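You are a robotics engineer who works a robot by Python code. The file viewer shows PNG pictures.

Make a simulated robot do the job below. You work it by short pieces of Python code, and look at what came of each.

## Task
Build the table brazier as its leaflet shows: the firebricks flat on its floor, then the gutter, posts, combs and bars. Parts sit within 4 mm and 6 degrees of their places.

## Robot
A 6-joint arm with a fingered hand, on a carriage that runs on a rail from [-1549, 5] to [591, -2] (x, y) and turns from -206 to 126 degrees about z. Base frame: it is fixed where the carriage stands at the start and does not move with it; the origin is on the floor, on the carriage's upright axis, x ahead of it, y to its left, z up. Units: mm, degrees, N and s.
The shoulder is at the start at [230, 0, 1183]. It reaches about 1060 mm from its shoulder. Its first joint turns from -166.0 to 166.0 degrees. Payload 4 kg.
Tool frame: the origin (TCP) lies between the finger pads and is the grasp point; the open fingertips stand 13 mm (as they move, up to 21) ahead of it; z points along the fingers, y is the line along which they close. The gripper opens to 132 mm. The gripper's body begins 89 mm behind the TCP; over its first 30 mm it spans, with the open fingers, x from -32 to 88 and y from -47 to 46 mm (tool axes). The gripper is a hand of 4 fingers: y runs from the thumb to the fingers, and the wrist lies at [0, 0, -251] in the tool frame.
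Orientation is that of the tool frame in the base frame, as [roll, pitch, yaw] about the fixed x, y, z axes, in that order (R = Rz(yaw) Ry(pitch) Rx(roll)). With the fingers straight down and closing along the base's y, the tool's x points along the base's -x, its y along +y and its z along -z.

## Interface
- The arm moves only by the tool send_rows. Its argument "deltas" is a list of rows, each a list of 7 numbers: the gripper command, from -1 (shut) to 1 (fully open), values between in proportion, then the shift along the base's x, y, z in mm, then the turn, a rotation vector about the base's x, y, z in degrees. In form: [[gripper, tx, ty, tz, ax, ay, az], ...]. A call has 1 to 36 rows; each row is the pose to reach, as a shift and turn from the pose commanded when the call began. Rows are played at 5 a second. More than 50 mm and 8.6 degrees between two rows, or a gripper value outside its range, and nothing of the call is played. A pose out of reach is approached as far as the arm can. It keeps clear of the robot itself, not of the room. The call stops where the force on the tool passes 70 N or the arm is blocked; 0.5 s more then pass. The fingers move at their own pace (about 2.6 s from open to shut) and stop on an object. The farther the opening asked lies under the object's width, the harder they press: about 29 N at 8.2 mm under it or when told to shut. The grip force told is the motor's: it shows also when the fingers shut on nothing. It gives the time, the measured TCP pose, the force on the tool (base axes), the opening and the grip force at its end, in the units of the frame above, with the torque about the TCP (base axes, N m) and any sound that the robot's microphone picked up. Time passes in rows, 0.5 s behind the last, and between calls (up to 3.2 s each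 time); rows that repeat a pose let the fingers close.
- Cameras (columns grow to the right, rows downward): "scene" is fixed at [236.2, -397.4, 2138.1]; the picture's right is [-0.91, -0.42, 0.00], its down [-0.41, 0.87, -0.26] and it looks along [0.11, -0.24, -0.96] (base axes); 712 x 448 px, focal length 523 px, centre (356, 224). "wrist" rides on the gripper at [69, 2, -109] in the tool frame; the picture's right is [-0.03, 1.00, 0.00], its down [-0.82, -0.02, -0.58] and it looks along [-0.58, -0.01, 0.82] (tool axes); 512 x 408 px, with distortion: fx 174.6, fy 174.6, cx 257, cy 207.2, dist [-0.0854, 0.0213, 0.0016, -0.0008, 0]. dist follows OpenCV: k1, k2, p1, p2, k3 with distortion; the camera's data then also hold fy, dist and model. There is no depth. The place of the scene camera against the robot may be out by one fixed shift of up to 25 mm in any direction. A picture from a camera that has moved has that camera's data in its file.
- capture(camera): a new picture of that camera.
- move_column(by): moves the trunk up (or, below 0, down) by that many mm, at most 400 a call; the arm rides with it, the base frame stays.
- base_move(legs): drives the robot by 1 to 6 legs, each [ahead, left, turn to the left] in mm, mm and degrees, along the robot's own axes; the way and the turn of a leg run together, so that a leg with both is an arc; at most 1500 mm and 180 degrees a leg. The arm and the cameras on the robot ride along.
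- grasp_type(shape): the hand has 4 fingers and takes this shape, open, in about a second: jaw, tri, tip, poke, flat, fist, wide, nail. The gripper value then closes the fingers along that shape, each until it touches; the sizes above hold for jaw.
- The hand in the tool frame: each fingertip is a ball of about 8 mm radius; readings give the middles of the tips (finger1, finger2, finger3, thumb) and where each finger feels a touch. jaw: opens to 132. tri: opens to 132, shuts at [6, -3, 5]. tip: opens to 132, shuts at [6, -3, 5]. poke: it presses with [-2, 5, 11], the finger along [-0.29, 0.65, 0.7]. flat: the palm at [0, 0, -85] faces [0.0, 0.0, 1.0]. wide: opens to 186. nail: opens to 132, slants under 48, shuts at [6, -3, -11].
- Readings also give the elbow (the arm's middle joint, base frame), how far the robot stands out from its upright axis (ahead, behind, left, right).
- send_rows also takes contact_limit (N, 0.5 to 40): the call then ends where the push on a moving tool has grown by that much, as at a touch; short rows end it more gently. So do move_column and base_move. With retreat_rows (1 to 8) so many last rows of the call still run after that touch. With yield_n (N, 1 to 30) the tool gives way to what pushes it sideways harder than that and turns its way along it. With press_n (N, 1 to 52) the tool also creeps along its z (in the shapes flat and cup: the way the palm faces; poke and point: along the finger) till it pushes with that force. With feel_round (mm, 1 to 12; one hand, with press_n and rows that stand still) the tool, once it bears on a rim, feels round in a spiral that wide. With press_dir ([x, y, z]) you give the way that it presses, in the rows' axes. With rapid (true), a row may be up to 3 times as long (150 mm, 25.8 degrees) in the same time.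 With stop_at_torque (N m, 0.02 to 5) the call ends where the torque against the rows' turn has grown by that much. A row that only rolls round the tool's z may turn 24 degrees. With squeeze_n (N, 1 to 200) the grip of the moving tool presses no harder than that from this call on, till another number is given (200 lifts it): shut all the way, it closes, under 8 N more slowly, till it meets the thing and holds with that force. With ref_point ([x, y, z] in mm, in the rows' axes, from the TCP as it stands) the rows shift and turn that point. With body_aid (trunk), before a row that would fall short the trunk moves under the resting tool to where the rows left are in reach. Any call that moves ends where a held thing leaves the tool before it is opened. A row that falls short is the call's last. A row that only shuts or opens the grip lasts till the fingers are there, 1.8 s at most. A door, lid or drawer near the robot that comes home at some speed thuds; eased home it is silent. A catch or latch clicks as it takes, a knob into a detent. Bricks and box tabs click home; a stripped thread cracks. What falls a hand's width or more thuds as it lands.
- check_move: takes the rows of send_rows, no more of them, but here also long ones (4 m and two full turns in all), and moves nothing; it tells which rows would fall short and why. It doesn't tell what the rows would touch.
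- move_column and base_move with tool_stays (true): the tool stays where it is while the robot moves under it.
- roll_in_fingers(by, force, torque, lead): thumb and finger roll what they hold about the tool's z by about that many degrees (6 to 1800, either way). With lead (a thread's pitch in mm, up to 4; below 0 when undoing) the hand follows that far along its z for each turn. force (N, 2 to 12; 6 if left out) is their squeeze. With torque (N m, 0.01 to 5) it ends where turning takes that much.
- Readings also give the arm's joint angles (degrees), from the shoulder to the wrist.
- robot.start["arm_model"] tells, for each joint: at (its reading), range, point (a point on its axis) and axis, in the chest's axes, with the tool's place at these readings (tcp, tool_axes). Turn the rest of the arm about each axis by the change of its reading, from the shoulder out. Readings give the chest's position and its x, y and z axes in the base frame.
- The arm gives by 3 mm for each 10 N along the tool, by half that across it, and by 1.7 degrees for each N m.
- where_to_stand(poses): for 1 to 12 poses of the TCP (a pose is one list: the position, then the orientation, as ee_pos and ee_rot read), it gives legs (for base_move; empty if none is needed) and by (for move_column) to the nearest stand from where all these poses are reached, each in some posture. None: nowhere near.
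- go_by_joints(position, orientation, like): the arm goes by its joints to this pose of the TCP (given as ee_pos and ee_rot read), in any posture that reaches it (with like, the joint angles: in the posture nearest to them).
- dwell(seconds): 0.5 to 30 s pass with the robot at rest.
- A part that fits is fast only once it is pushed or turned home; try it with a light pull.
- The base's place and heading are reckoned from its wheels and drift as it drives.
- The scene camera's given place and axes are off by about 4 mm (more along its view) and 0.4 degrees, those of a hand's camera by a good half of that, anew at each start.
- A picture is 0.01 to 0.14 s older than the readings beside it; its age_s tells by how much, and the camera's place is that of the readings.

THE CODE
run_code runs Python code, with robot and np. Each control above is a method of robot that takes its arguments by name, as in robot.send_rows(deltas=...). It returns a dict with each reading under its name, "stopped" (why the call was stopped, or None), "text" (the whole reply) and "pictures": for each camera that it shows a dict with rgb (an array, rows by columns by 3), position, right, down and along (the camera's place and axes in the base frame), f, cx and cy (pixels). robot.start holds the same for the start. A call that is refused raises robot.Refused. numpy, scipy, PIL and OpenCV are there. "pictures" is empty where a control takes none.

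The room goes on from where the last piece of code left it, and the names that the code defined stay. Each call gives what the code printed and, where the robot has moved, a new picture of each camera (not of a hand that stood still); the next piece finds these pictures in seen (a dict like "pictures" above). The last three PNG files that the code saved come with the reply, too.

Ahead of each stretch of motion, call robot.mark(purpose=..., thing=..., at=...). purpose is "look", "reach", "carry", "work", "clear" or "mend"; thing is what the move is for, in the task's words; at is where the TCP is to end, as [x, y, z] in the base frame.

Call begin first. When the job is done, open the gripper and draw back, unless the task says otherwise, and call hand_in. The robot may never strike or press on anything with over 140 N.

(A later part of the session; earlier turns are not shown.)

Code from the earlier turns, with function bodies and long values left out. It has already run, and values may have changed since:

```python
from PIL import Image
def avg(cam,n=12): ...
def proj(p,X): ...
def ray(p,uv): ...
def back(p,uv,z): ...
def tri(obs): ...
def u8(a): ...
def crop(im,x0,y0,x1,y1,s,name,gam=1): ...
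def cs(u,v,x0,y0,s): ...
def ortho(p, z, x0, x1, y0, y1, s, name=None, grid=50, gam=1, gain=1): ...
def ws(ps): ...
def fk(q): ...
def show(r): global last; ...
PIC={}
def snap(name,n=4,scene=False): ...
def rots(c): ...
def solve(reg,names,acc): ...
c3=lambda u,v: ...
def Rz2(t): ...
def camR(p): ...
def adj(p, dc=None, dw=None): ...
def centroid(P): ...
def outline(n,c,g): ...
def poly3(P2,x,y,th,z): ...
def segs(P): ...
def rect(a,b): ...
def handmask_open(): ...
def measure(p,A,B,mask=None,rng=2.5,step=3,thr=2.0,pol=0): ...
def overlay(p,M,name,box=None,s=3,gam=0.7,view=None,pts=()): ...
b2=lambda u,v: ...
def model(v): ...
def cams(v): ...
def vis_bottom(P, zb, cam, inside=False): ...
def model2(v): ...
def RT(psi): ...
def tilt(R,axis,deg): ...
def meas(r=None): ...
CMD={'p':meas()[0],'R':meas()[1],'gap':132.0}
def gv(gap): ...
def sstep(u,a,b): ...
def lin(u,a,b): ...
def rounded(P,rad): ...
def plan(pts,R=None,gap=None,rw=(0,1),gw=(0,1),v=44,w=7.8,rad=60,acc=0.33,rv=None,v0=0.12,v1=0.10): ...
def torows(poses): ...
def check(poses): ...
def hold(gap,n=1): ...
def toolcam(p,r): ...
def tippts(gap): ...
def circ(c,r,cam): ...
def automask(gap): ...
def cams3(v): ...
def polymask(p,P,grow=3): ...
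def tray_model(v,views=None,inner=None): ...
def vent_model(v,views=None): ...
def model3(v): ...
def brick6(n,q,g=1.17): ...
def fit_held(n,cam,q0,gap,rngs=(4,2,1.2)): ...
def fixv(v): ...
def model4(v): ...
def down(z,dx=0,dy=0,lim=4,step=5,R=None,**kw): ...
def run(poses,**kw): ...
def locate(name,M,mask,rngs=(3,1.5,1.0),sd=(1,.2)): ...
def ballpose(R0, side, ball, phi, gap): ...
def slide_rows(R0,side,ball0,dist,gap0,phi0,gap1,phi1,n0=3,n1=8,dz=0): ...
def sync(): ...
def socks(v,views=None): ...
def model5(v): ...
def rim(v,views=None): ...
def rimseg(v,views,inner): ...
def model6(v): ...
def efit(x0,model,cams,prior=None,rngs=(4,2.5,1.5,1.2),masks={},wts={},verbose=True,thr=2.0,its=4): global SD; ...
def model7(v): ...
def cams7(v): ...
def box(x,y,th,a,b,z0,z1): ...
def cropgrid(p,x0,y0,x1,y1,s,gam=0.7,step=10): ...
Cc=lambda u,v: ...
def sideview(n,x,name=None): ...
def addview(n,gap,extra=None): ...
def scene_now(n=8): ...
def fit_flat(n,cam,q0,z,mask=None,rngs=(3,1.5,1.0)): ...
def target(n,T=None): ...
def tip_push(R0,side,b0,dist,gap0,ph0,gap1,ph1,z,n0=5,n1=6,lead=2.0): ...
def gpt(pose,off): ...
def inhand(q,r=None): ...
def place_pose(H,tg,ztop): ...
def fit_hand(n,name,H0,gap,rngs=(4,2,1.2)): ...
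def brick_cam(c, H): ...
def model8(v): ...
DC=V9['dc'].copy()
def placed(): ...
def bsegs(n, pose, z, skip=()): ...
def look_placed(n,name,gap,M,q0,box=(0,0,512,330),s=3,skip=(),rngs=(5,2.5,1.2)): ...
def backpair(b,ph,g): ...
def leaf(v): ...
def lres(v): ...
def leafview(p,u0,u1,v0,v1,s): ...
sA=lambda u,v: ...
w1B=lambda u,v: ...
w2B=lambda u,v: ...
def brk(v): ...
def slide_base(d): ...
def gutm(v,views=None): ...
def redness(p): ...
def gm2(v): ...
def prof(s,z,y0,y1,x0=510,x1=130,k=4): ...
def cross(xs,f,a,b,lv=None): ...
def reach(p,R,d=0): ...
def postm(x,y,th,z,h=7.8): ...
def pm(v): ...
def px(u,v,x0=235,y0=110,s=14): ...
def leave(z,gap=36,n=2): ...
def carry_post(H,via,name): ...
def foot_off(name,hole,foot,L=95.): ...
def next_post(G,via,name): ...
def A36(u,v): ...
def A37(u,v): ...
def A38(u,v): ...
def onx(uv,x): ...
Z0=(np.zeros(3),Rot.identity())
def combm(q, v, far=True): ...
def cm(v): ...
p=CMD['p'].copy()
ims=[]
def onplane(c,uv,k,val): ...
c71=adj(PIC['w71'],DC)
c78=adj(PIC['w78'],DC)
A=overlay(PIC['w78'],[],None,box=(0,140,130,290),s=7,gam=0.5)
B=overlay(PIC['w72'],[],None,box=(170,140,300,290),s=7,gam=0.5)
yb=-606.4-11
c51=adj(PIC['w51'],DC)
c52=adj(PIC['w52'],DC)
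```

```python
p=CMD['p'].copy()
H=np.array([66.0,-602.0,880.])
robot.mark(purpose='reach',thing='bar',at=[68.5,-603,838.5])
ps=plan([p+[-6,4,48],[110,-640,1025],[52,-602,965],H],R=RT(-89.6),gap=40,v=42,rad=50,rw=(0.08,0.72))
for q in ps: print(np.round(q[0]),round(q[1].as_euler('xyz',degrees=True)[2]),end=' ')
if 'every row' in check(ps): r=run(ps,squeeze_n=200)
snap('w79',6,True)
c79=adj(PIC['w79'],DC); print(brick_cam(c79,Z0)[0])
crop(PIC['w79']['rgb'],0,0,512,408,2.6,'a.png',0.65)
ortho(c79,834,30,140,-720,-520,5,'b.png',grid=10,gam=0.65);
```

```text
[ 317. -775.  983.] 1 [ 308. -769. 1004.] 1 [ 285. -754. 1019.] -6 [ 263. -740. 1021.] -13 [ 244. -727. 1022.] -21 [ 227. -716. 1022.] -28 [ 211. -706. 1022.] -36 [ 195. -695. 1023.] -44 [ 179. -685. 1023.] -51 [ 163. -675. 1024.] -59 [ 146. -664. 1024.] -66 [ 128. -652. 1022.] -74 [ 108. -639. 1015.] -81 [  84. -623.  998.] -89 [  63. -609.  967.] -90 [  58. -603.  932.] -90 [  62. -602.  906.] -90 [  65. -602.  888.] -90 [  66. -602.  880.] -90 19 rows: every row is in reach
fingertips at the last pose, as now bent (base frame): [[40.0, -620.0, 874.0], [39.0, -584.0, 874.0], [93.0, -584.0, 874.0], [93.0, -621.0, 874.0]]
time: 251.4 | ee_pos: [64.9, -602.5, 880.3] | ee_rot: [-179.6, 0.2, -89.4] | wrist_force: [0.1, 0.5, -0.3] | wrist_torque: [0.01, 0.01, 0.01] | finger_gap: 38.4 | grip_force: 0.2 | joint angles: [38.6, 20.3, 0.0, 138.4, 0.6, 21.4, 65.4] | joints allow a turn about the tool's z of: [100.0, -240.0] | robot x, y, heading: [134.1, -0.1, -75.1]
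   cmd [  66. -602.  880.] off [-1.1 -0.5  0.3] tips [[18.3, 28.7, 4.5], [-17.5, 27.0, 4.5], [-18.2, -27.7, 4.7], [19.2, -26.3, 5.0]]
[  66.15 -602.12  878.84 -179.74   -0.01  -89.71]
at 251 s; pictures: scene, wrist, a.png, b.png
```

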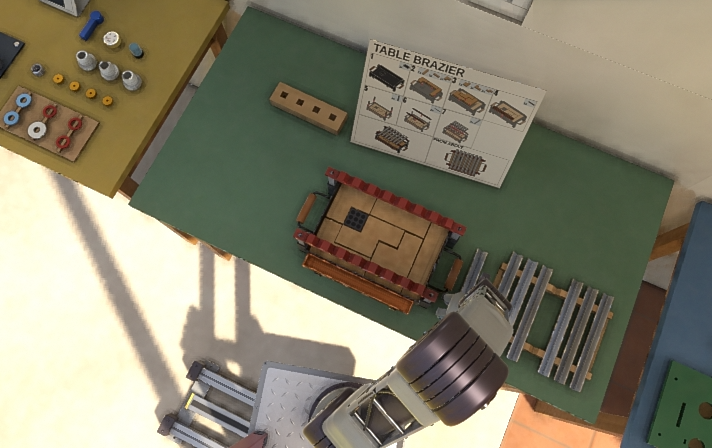

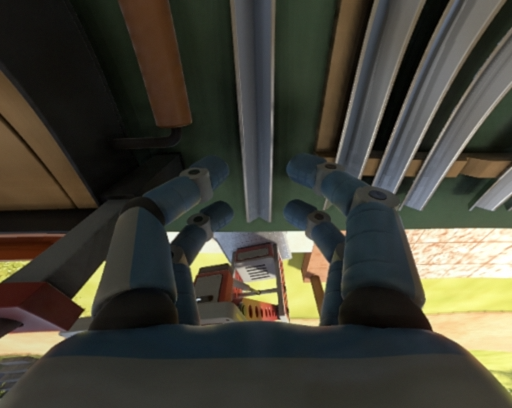

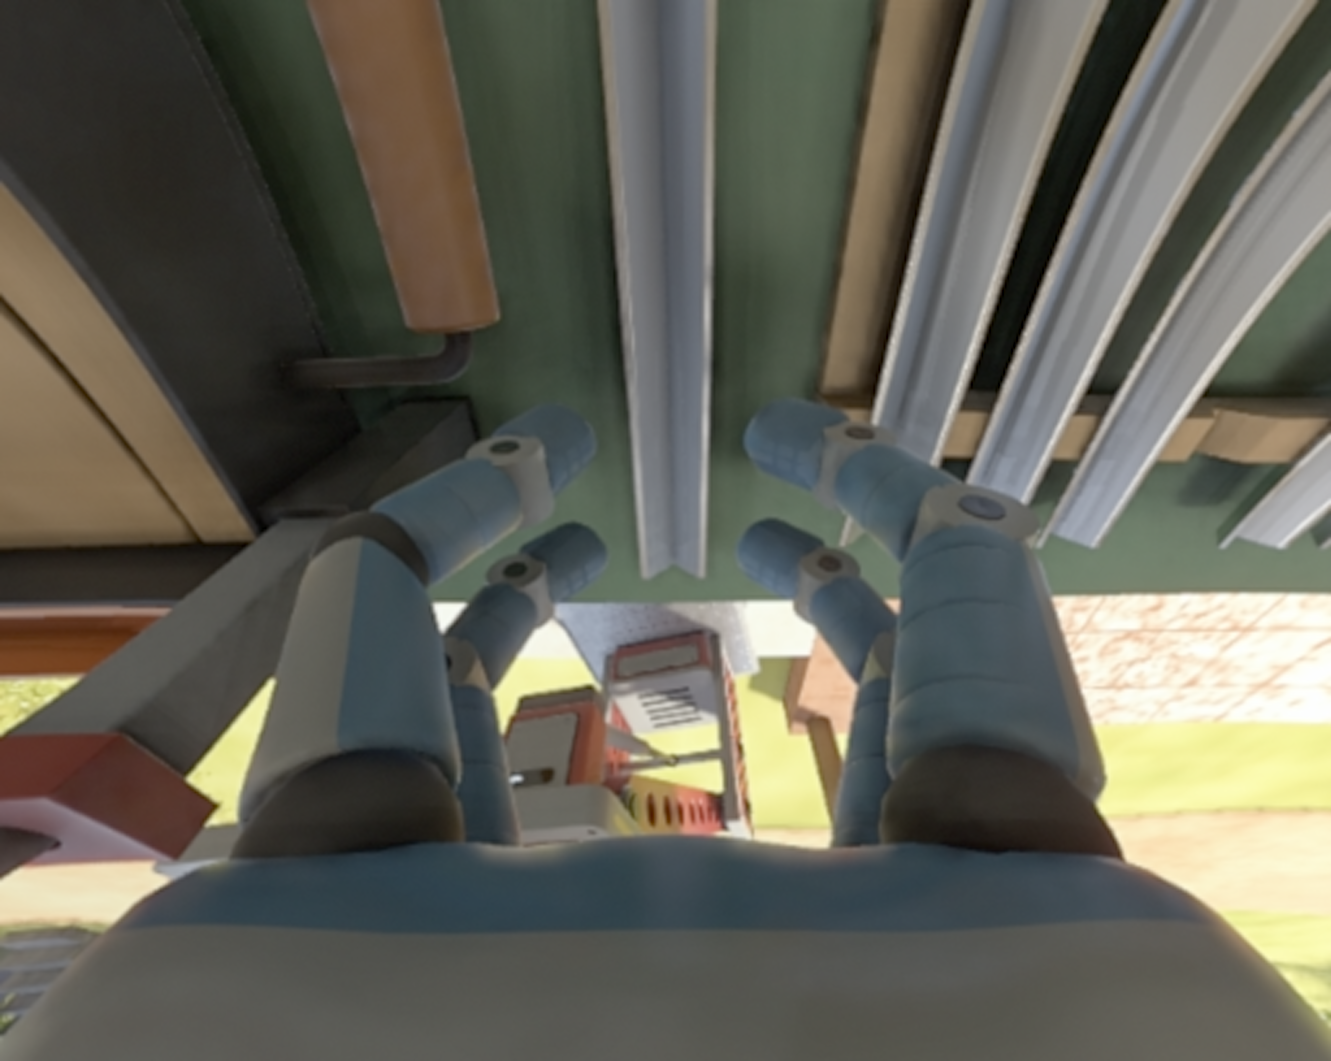

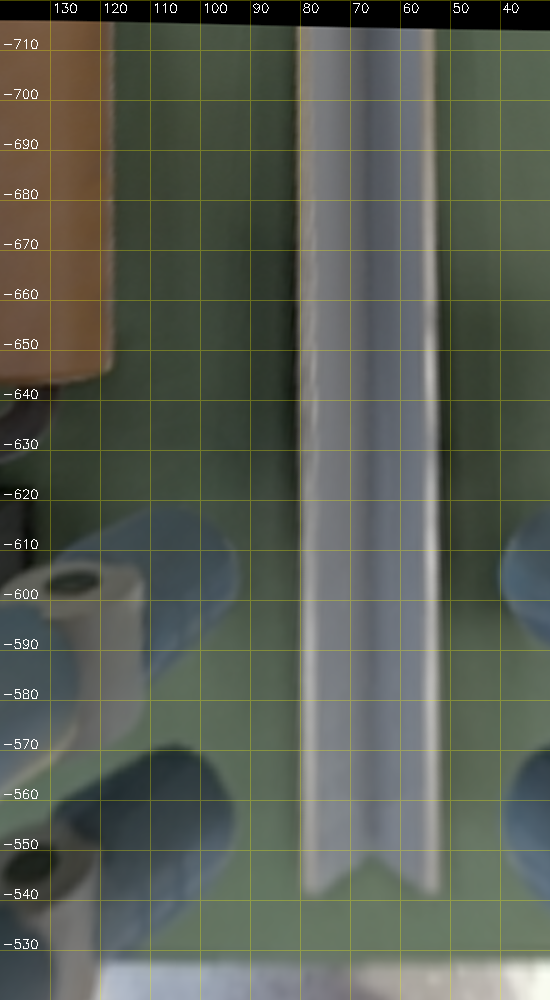

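```python
for uv in [(300,385),(400,385),(455,380),(470,350)]: print(np.round(back(c79,px(*uv,0,0,2.6),880),1))
r=down(838.8,dx=0.3,dy=-2.0,lim=3,step=6)
snap('w80',3)
if not r['stopped']:
    r=run(hold(18,2),squeeze_n=18)
    if r['grip_force']<14: r=run(hold(18,2),squeeze_n=18)
snap('w81',4,True); print(r['fingertips'])
A=overlay(PIC['w80'],[],None,box=(170,60,340,280),s=4.5,gam=0.6);B=overlay(PIC['w81'],[],None,box=(170,60,340,280),s=4.5,gam=0.6)
Image.fromarray(np.hstack([A,B])).save('a.png')
```

```text
[ 153.2 -641.1  880. ]
[ 128.3 -639.8  880. ]
[ 114.8 -640.4  880. ]
[ 109.6 -646.8  880. ]
time: 253.4 | ee_pos: [66.5, -604.4, 837.2] | ee_rot: [-179.6, 0.2, -89.4] | wrist_force: [0.1, 0.7, 0.6] | wrist_torque: [-0.03, 0.01, 0.01] | finger_gap: 38.4 | grip_force: 0.0 | joint angles: [38.5, 26.9, 0.0, 138.7, 0.9, 14.7, 65.2] | joints allow a turn about the tool's z of: [100.0, -240.0] | robot x, y, heading: [134.1, -0.1, -75.1]
   cmd [  66.3 -604.   838.8] off [ 0.2 -0.4 -1.6] tips [[18.3, 28.7, 4.5], [-17.5, 27.0, 4.5], [-18.2, -27.7, 4.7], [19.2, -26.3, 5.0]]
time: 254.9 | ee_pos: [66.5, -604.4, 839.1] | ee_rot: [-179.6, 0.2, -89.4] | wrist_force: [0.2, 0.1, 3.2] | mean force: [-0.05, -0.09, 0.54] | wrist_torque: [0.02, 0.0, -0.02] | finger_gap: 13.3 | grip_force: 4.3 | touch: [[18.2, -0.7, 2.1], [-19.0, 0.8, 1.7], [-17.6, -1.4, 1.7], [19.1, -2.8, 0.9]] | joint angles: [38.5, 26.7, 0.0, 138.7, 1.0, 14.8, 65.1] | joints allow a turn about the tool's z of: [100.0, -240.0] | robot x, y, heading: [134.1, -0.1, -75.1]
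   cmd [  66.3 -604.   838.8] off [ 0.2 -0.4  0.3] tips [[18.1, 6.3, 2.4], [-18.5, 6.9, 1.4], [-17.7, -6.7, 2.1], [19.0, -8.9, 2.6]]
time: 255.8 | ee_pos: [67.0, -603.6, 839.2] | ee_rot: [-179.6, 0.2, -89.4] | wrist_force: [-0.3, 0.3, 0.2] | mean force: [0.42, 0.04, 0.46] | wrist_torque: [0.01, 0.05, 0.01] | finger_gap: 17.8 | grip_force: 0.1 | joint angles: [38.5, 26.8, 0.0, 138.7, 0.9, 14.7, 65.2] | joints allow a turn about the tool's z of: [110.0, -240.0] | robot x, y, heading: [134.1, -0.1, -75.1] | stopped in row 2: the held thing left the tool; the commanded pose is now the measured one
   cmd [  66.3 -604.   838.8] gap 18
[[18.1, 16.7, 5.2], [-18.2, 17.0, 4.8], [-17.9, -17.1, 4.2], [19.4, -16.7, 4.6]]
at 256 s; pictures: scene, wrist, a.png
```

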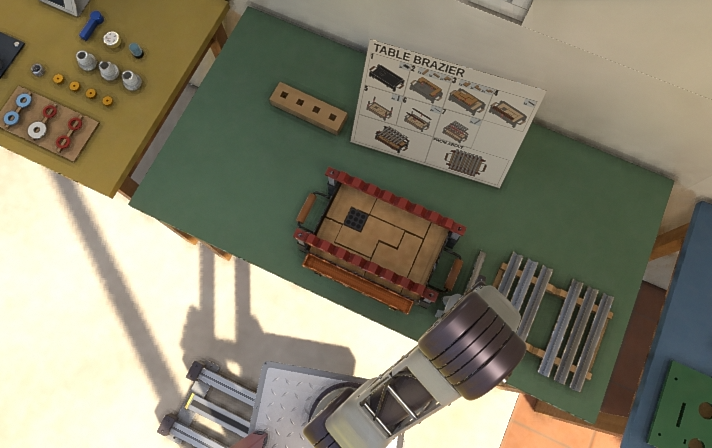

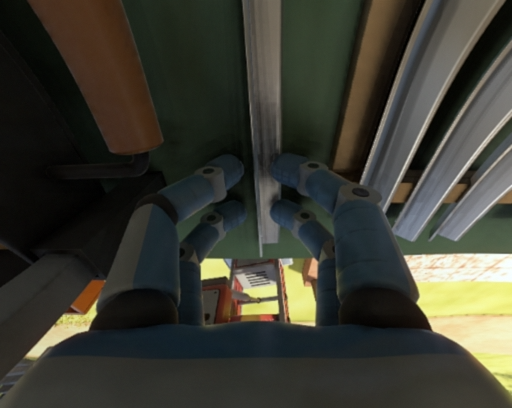

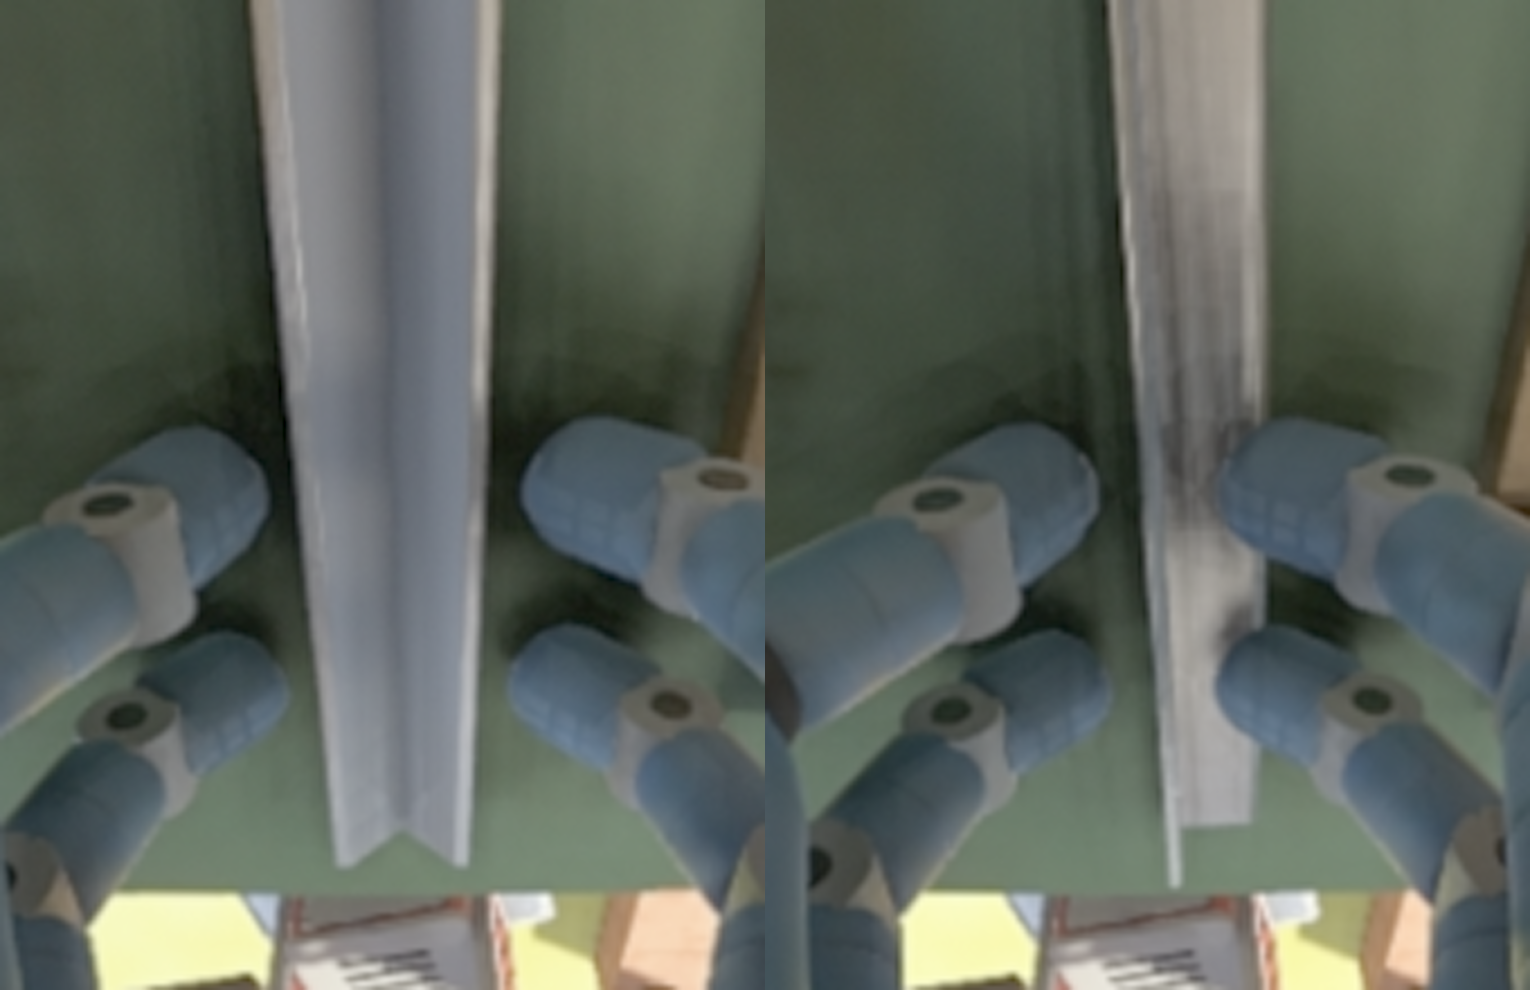

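```python
CMD['p']=sync(); print(meas()[0], meas()[1].as_euler('xyz',degrees=True))
PIC['w81']=avg('wrist',10)[0]
c81=adj(PIC['w81'],DC); c80=adj(PIC['w80'],DC); print(brick_cam(c81,Z0)[0],brick_cam(c80,Z0)[0])
A=overlay(c80,[],None,box=(235,225,285,260),s=16,gam=0.6);B=overlay(c81,[],None,box=(240,225,290,260),s=16,gam=0.6)
A2=overlay(c80,[],None,box=(210,0,290,56),s=10,gam=0.6);B2=overlay(c81,[],None,box=(220,0,300,56),s=10,gam=0.6)
Image.fromarray(np.vstack([np.hstack([A,B]),np.hstack([A2,B2])])).save('a.png')
a,_=ortho(c81,840.5,40,90,-700,-530,6,None,grid=10,gam=0.65); b,_=ortho(c81,823.5,40,90,-700,-530,6,None,grid=10,gam=0.65); c_,_=ortho(c80,834,40,90,-700,-530,6,None,grid=10,gam=0.65)
Image.fromarray(np.hstack([a,b,c_])).save('b.png')
```

```text
sync [  66.35 -603.4   837.76] was [  66.3 -604.   838.8]
[  67.  -603.6  839.2] [-179.6    0.2  -89.4]
[  66.08 -605.2   837.41 -179.66    0.04  -89.62] [  66.03 -605.12  837.07 -179.64    0.09  -89.63]
at 256 s; pictures: scene, wrist, a.png, b.png
```

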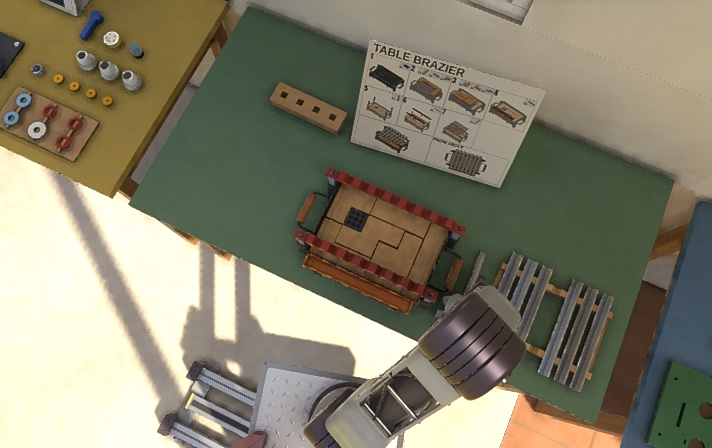

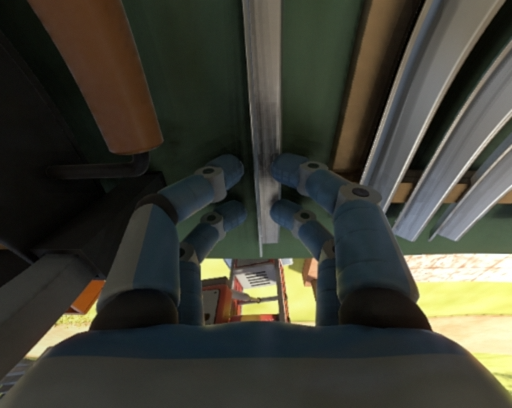

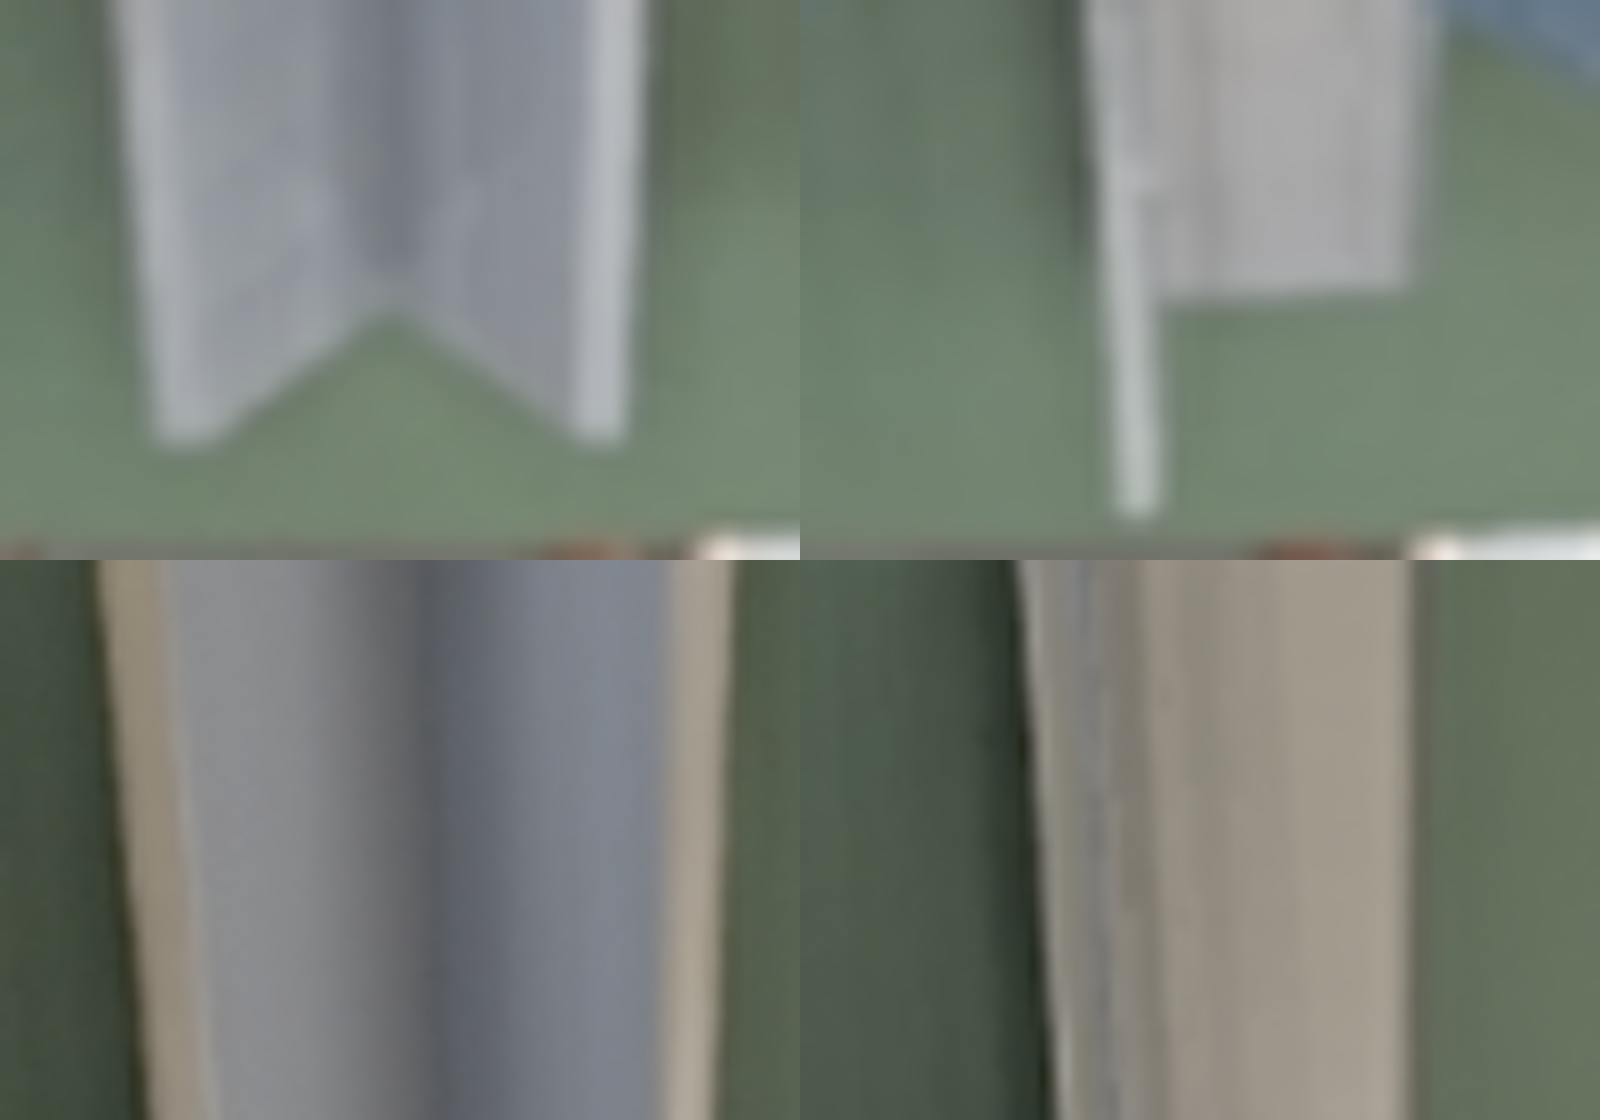

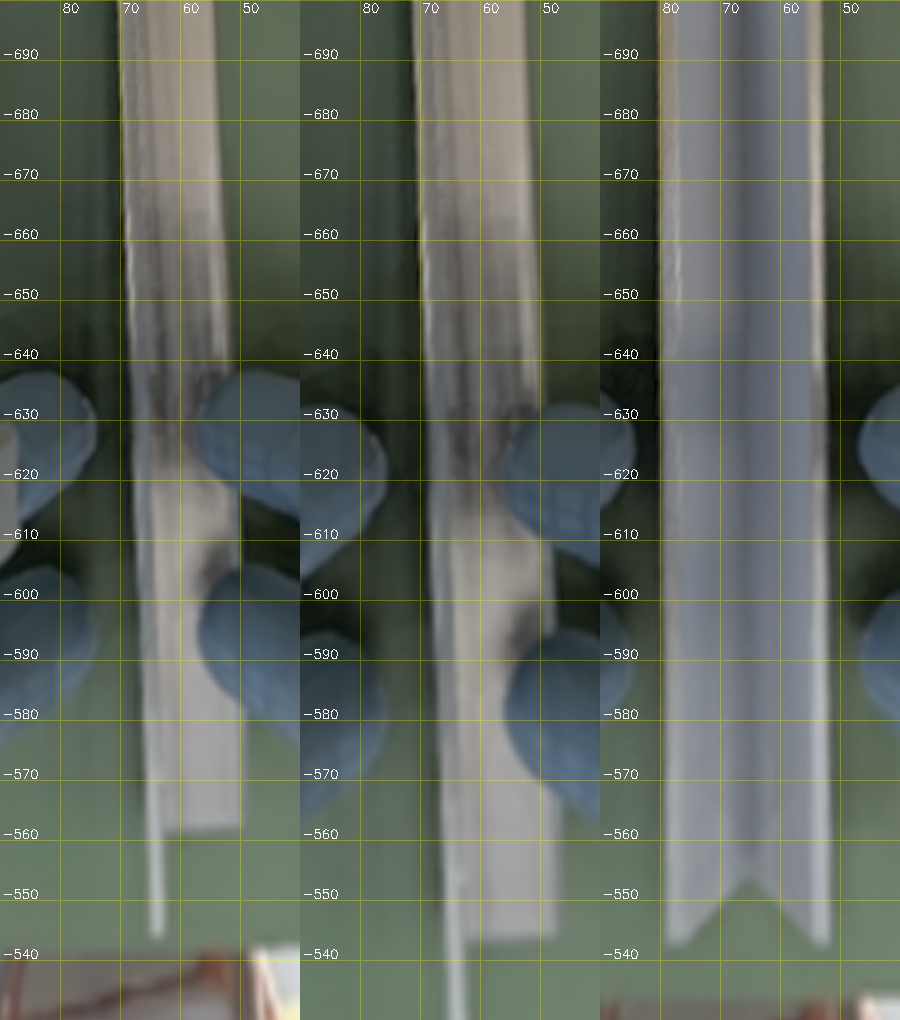

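```python
p=CMD['p']+[0.3,0,1.0]
robot.mark(purpose='mend',thing='bar',at=(p+[0,61,0]).tolist())
r=run([(p,RT(-89.0),6),(p,RT(-89.0),0),(p,RT(-89.0),0)],squeeze_n=14)
if r['grip_force']<10 and not r['stopped']: r=run(hold(0,2),squeeze_n=14)
snap('w82',4); print(r['fingertips'])
if r['grip_force']>10:
    r=run(plan([p+[-0.6,61,0.3]],v=22))
snap('w83',4,True); print(r['fingertips'])
A=overlay(PIC['w82'],[],None,box=(170,60,340,280),s=4.5,gam=0.6);B=overlay(PIC['w83'],[],None,box=(170,60,340,280),s=4.5,gam=0.6)
Image.fromarray(np.hstack([A,B])).save('a.png')
```

```text
time: 257.2 | ee_pos: [67.8, -602.8, 839.1] | ee_rot: [-179.7, 0.1, -89.0] | wrist_force: [0.6, -0.5, 0.5] | mean force: [-0.23, -0.03, 0.19] | wrist_torque: [0.0, -0.02, 0.01] | finger_gap: 0.0 | grip_force: 14.7 | touch: [[18.4, 0.7, 4.5], [-18.2, 1.4, 4.9], [-17.8, -0.7, 4.8], [19.3, -0.9, 5.1]] | joint angles: [38.4, 26.7, 0.0, 138.8, 0.9, 14.7, 64.8] | joints allow a turn about the tool's z of: [110.0, -240.0] | robot x, y, heading: [134.1, -0.1, -75.1]
   cmd [  66.65 -603.4   838.76] off [1.15 0.6  0.34] tips [[17.5, 6.7, 3.7], [-17.6, 6.2, 5.1], [-17.9, -5.6, 4.8], [18.4, -5.6, 5.5]]
[[17.5, 6.7, 3.7], [-17.6, 6.2, 5.1], [-17.9, -5.6, 4.8], [18.4, -5.6, 5.5]]
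time: 258.9 | ee_pos: [64.3, -546.3, 839.1] | ee_rot: [-179.7, 0.2, -89.0] | wrist_force: [1.0, 0.5, -0.8] | wrist_torque: [0.07, -0.01, -0.01] | finger_gap: 0.0 | grip_force: 14.6 | touch: [[18.1, 1.6, 3.5], [-18.0, 0.9, 5.3], [-17.8, -0.9, 3.7], [19.3, -0.4, 5.3]] | joint angles: [43.1, 23.7, 0.0, 146.9, 1.2, 9.7, 59.7] | joints allow a turn about the tool's z of: [0.0, 0.0] | robot x, y, heading: [134.1, -0.1, -75.1]
   cmd [  66.05 -542.4   839.06] off [-1.75 -3.9   0.04] tips [[17.5, 6.7, 3.7], [-17.6, 6.2, 5.1], [-18.3, -6.3, 3.9], [18.4, -5.6, 5.5]]
[[17.5, 6.7, 3.7], [-17.6, 6.2, 5.1], [-18.3, -6.3, 3.9], [18.4, -5.6, 5.5]]
at 259 s; pictures: scene, wrist, a.png
```

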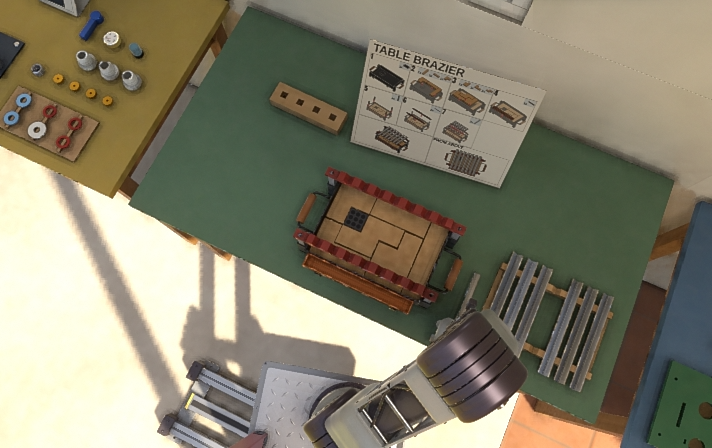

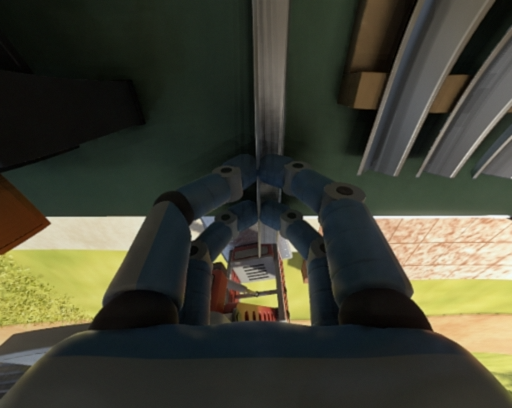

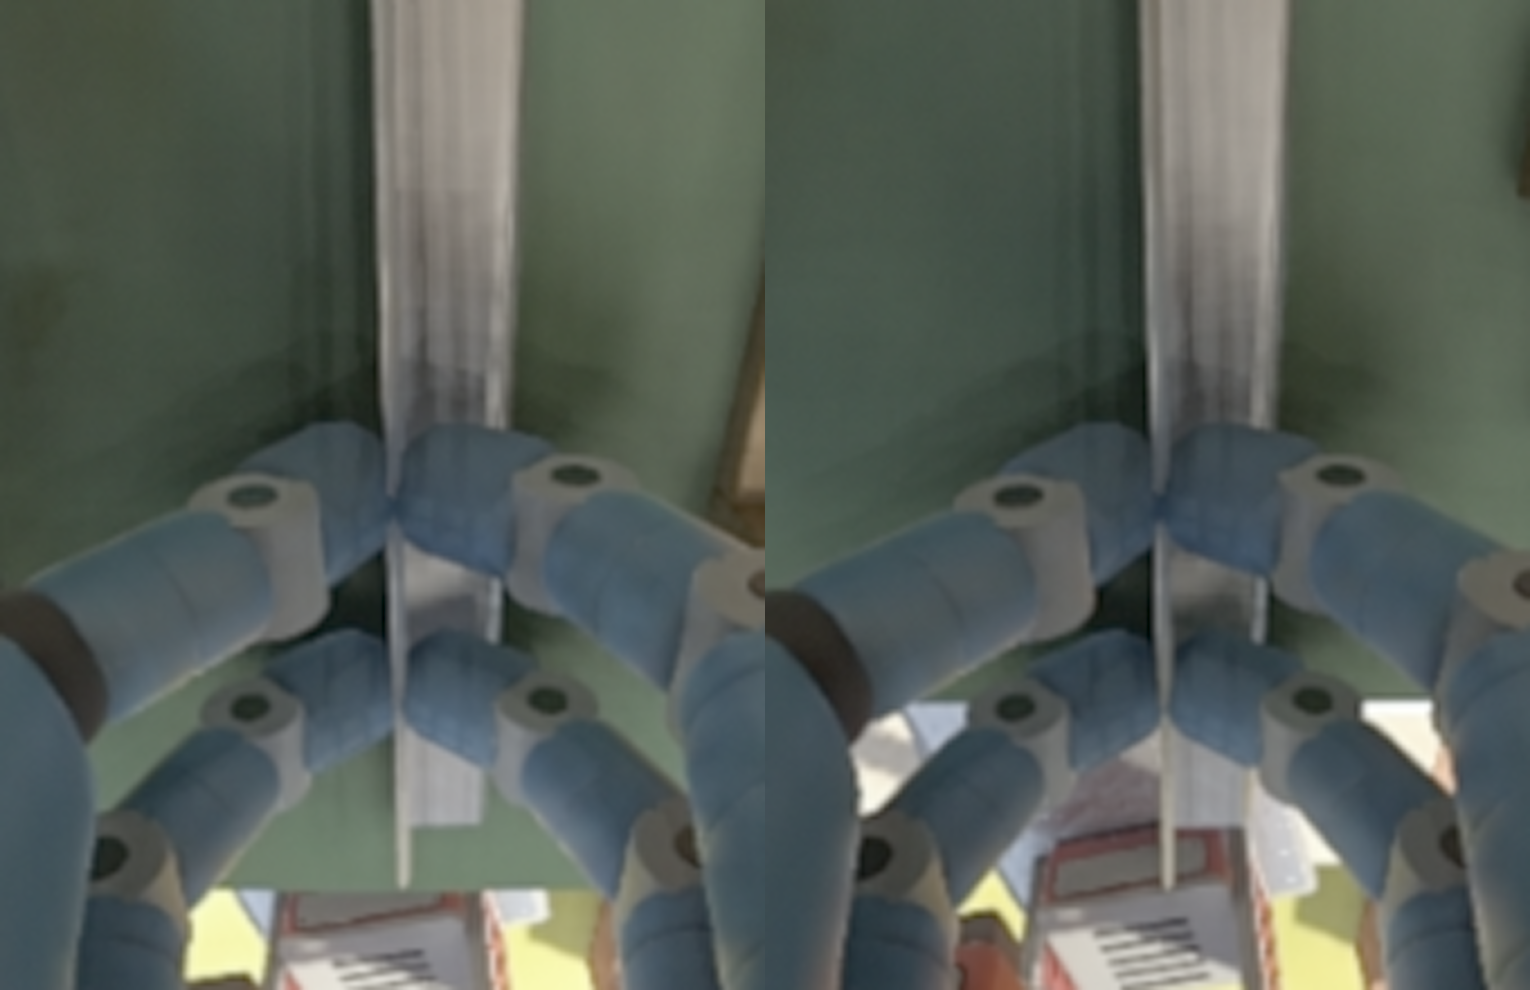

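```python
CMD['p']=sync()
p=CMD['p'].copy(); G=np.array([65.6,-608.5,839.0])
robot.mark(purpose='reach',thing='bar',at=G.tolist())
r=run(hold(14,1))
r=run(plan([G],v=25))
snap('w84',4)
c84=adj(PIC['w84'],DC); print(brick_cam(c84,Z0)[0])
a,_=ortho(c84,840.5,40,90,-700,-470,5,None,grid=10,gam=0.65)
s=scene_now(10); b,_=ortho(s,835,30,100,-760,-470,4,None,grid=10,gam=0.65)
Image.fromarray(np.hstack([a,b[:1150]])).save('b.png')
```

```text
sync [  66.12 -542.75  839.42] was [  66.05 -542.4   839.06]
time: 260.3 | ee_pos: [64.4, -546.3, 838.9] | ee_rot: [-179.2, 0.5, -89.1] | wrist_force: [0.8, -0.6, -0.4] | mean force: [0.22, -0.01, -0.46] | wrist_torque: [-0.02, 0.01, 0.02] | finger_gap: 15.1 | grip_force: 0.0 | joint angles: [43.4, 23.8, 0.0, 146.7, 2.8, 10.2, 57.9] | joints allow a turn about the tool's z of: [0.0, 0.0] | robot x, y, heading: [134.1, -0.1, -75.1]
   cmd [  66.12 -542.75  839.42] off [-1.72 -3.55 -0.52] tips [[18.8, 14.6, 4.5], [-18.0, 15.6, 4.7], [-17.9, -14.3, 4.5], [18.9, -14.8, 5.4]]
time: 261.7 | ee_pos: [66.5, -608.3, 839.6] | ee_rot: [-179.8, 0.2, -89.0] | wrist_force: [-0.7, 0.4, 0.0] | wrist_torque: [0.01, 0.01, -0.01] | finger_gap: 15.0 | grip_force: 0.0 | joint angles: [38.3, 26.9, 0.0, 137.9, 0.7, 15.4, 65.1] | joints allow a turn about the tool's z of: [110.0, -240.0] | robot x, y, heading: [134.1, -0.1, -75.1]
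   cmd [  65.6 -608.5  839. ] off [0.9 0.2 0.6] tips [[18.8, 14.6, 4.5], [-18.0, 15.6, 4.7], [-17.9, -14.3, 4.5], [18.9, -14.8, 5.4]]
[  65.5  -607.85  839.07 -179.67    0.17  -89.16]
at 262 s; pictures: scene, wrist, b.png
```

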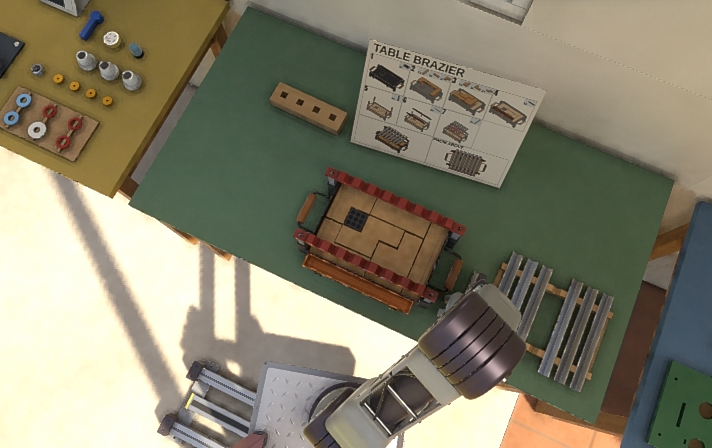

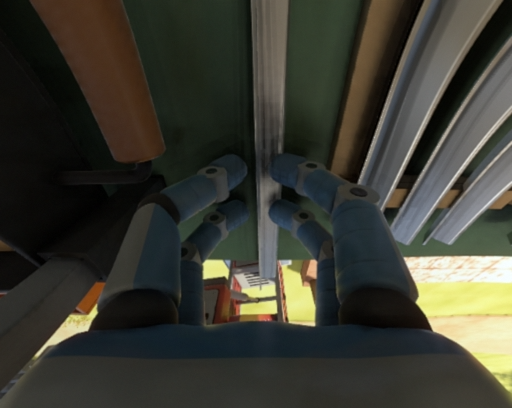

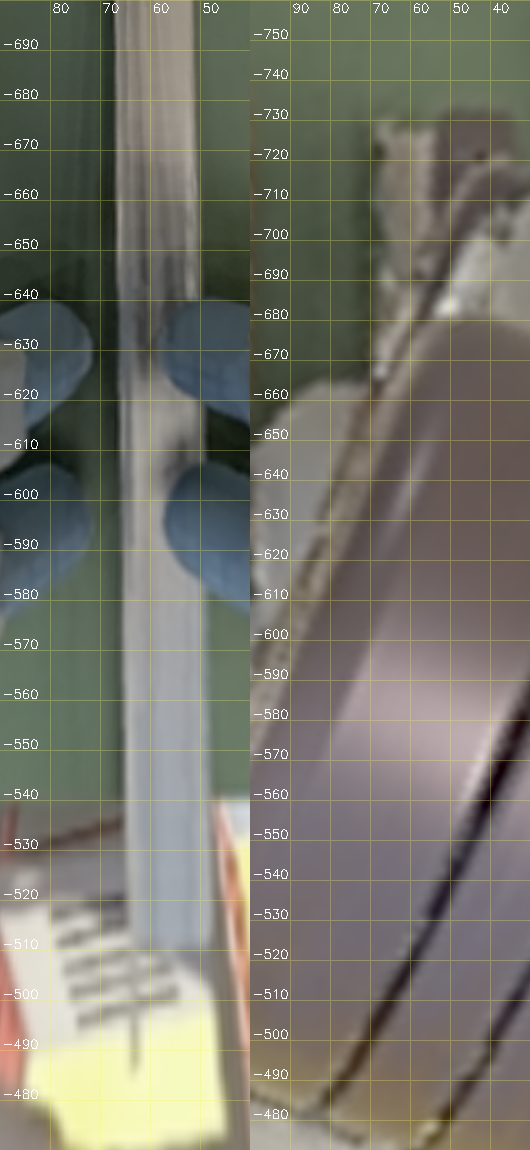

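```python
r=run(hold(0,2),squeeze_n=14)
if r['grip_force']<10 and not r['stopped']: r=run(hold(0,2),squeeze_n=14)
snap('w85',4); print(r['fingertips'])
RP=tilt(RT(-90.0),[0,1,0],44)
if r['grip_force']>10:
    H=np.array([451.5,-690.7,992.]); p0=CMD['p']
    robot.mark(purpose='carry',thing='bar',at=[H[0],H[1],974])
    ps=plan([p0+[-6,-3,172],[210,-680,1018],[425,-691,1012],H],R=RP,v=36,rad=60,rw=(0.28,0.9),acc=0.22)
    for q in ps: print(np.round(q[0]),round(np.degrees(np.arccos(-q[1].as_matrix()[2,2]))),end=' ')
    if 'every row' in check(ps): r=run(ps)
    snap('w86',8,True)
    crop(PIC['w86']['rgb'],0,0,512,408,2.6,'a.png',0.65)
    crop(PIC['w86_s']['rgb'],280,150,480,330,6,'b.png',0.7)
```

```text
time: 263.1 | ee_pos: [65.3, -608.3, 838.6] | ee_rot: [-179.8, 0.2, -89.0] | wrist_force: [0.7, 0.0, -0.3] | mean force: [-0.29, -0.2, 0.47] | wrist_torque: [0.01, -0.01, -0.01] | finger_gap: 0.0 | grip_force: 14.5 | touch: [[18.3, 1.0, 5.2], [-18.1, 0.8, 4.6], [-18.1, -1.8, 5.4], [18.5, -1.0, 4.2]] | joint angles: [38.3, 27.0, 0.0, 138.0, 0.8, 15.2, 65.0] | joints allow a turn about the tool's z of: [110.0, -240.0] | robot x, y, heading: [134.1, -0.1, -75.1]
   cmd [  65.6 -608.5  839. ] off [-0.3  0.2 -0.4] tips [[18.7, 6.0, 5.1], [-18.5, 6.8, 5.3], [-17.9, -5.9, 5.2], [19.5, -5.9, 3.9]]
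[[18.7, 6.0, 5.1], [-18.5, 6.8, 5.3], [-17.9, -5.9, 5.2], [19.5, -5.9, 3.9]]
[  65. -609.  847.] 0 [  65. -609.  863.] 0 [  64. -609.  887.] 0 [  63. -610.  919.] 0 [  62. -611.  955.] 0 [  69. -615.  989.] 0 [  94. -627. 1010.] 2 [ 127. -642. 1014.] 6 [ 159. -657. 1016.] 11 [ 193. -669. 1017.] 17 [ 228. -678. 1017.] 22 [ 263. -683. 1016.] 28 [ 299. -685. 1016.] 33 [ 335. -686. 1015.] 38 [ 369. -688. 1014.] 42 [ 397. -689. 1011.] 44 [ 419. -690. 1007.] 44 [ 436. -691. 1001.] 44 [ 446. -691.  996.] 44 [ 452. -691.  992.] 44 20 rows: every row is in reach
fingertips at the last pose, as now bent (base frame): [[444.0, -708.0, 992.0], [444.0, -672.0, 993.0], [452.0, -672.0, 984.0], [453.0, -709.0, 985.0]]
time: 267.6 | ee_pos: [451.0, -691.5, 991.8] | ee_rot: [136.4, 0.2, -89.9] | wrist_force: [-0.5, 0.2, -1.4] | wrist_torque: [-0.03, -0.02, -0.02] | finger_gap: 0.0 | grip_force: 13.8 | touch: [[18.3, 1.2, 5.6], [-18.3, 0.3, 4.1], [-18.4, -1.7, 4.6], [19.3, -0.8, 3.1]] | joint angles: [-30.0, 36.7, 0.0, 96.0, -29.5, 82.4, 148.2] | joints allow a turn about the tool's z of: [20.0, -320.0] | robot x, y, heading: [134.1, -0.1, -75.1]
   cmd [ 451.5 -690.7  992. ] off [-0.5 -0.8 -0.2] tips [[18.7, 6.0, 5.1], [-18.5, 6.8, 5.3], [-17.9, -5.9, 5.2], [19.5, -5.9, 3.9]]
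at 268 s; pictures: scene, wrist, a.png, b.png
```

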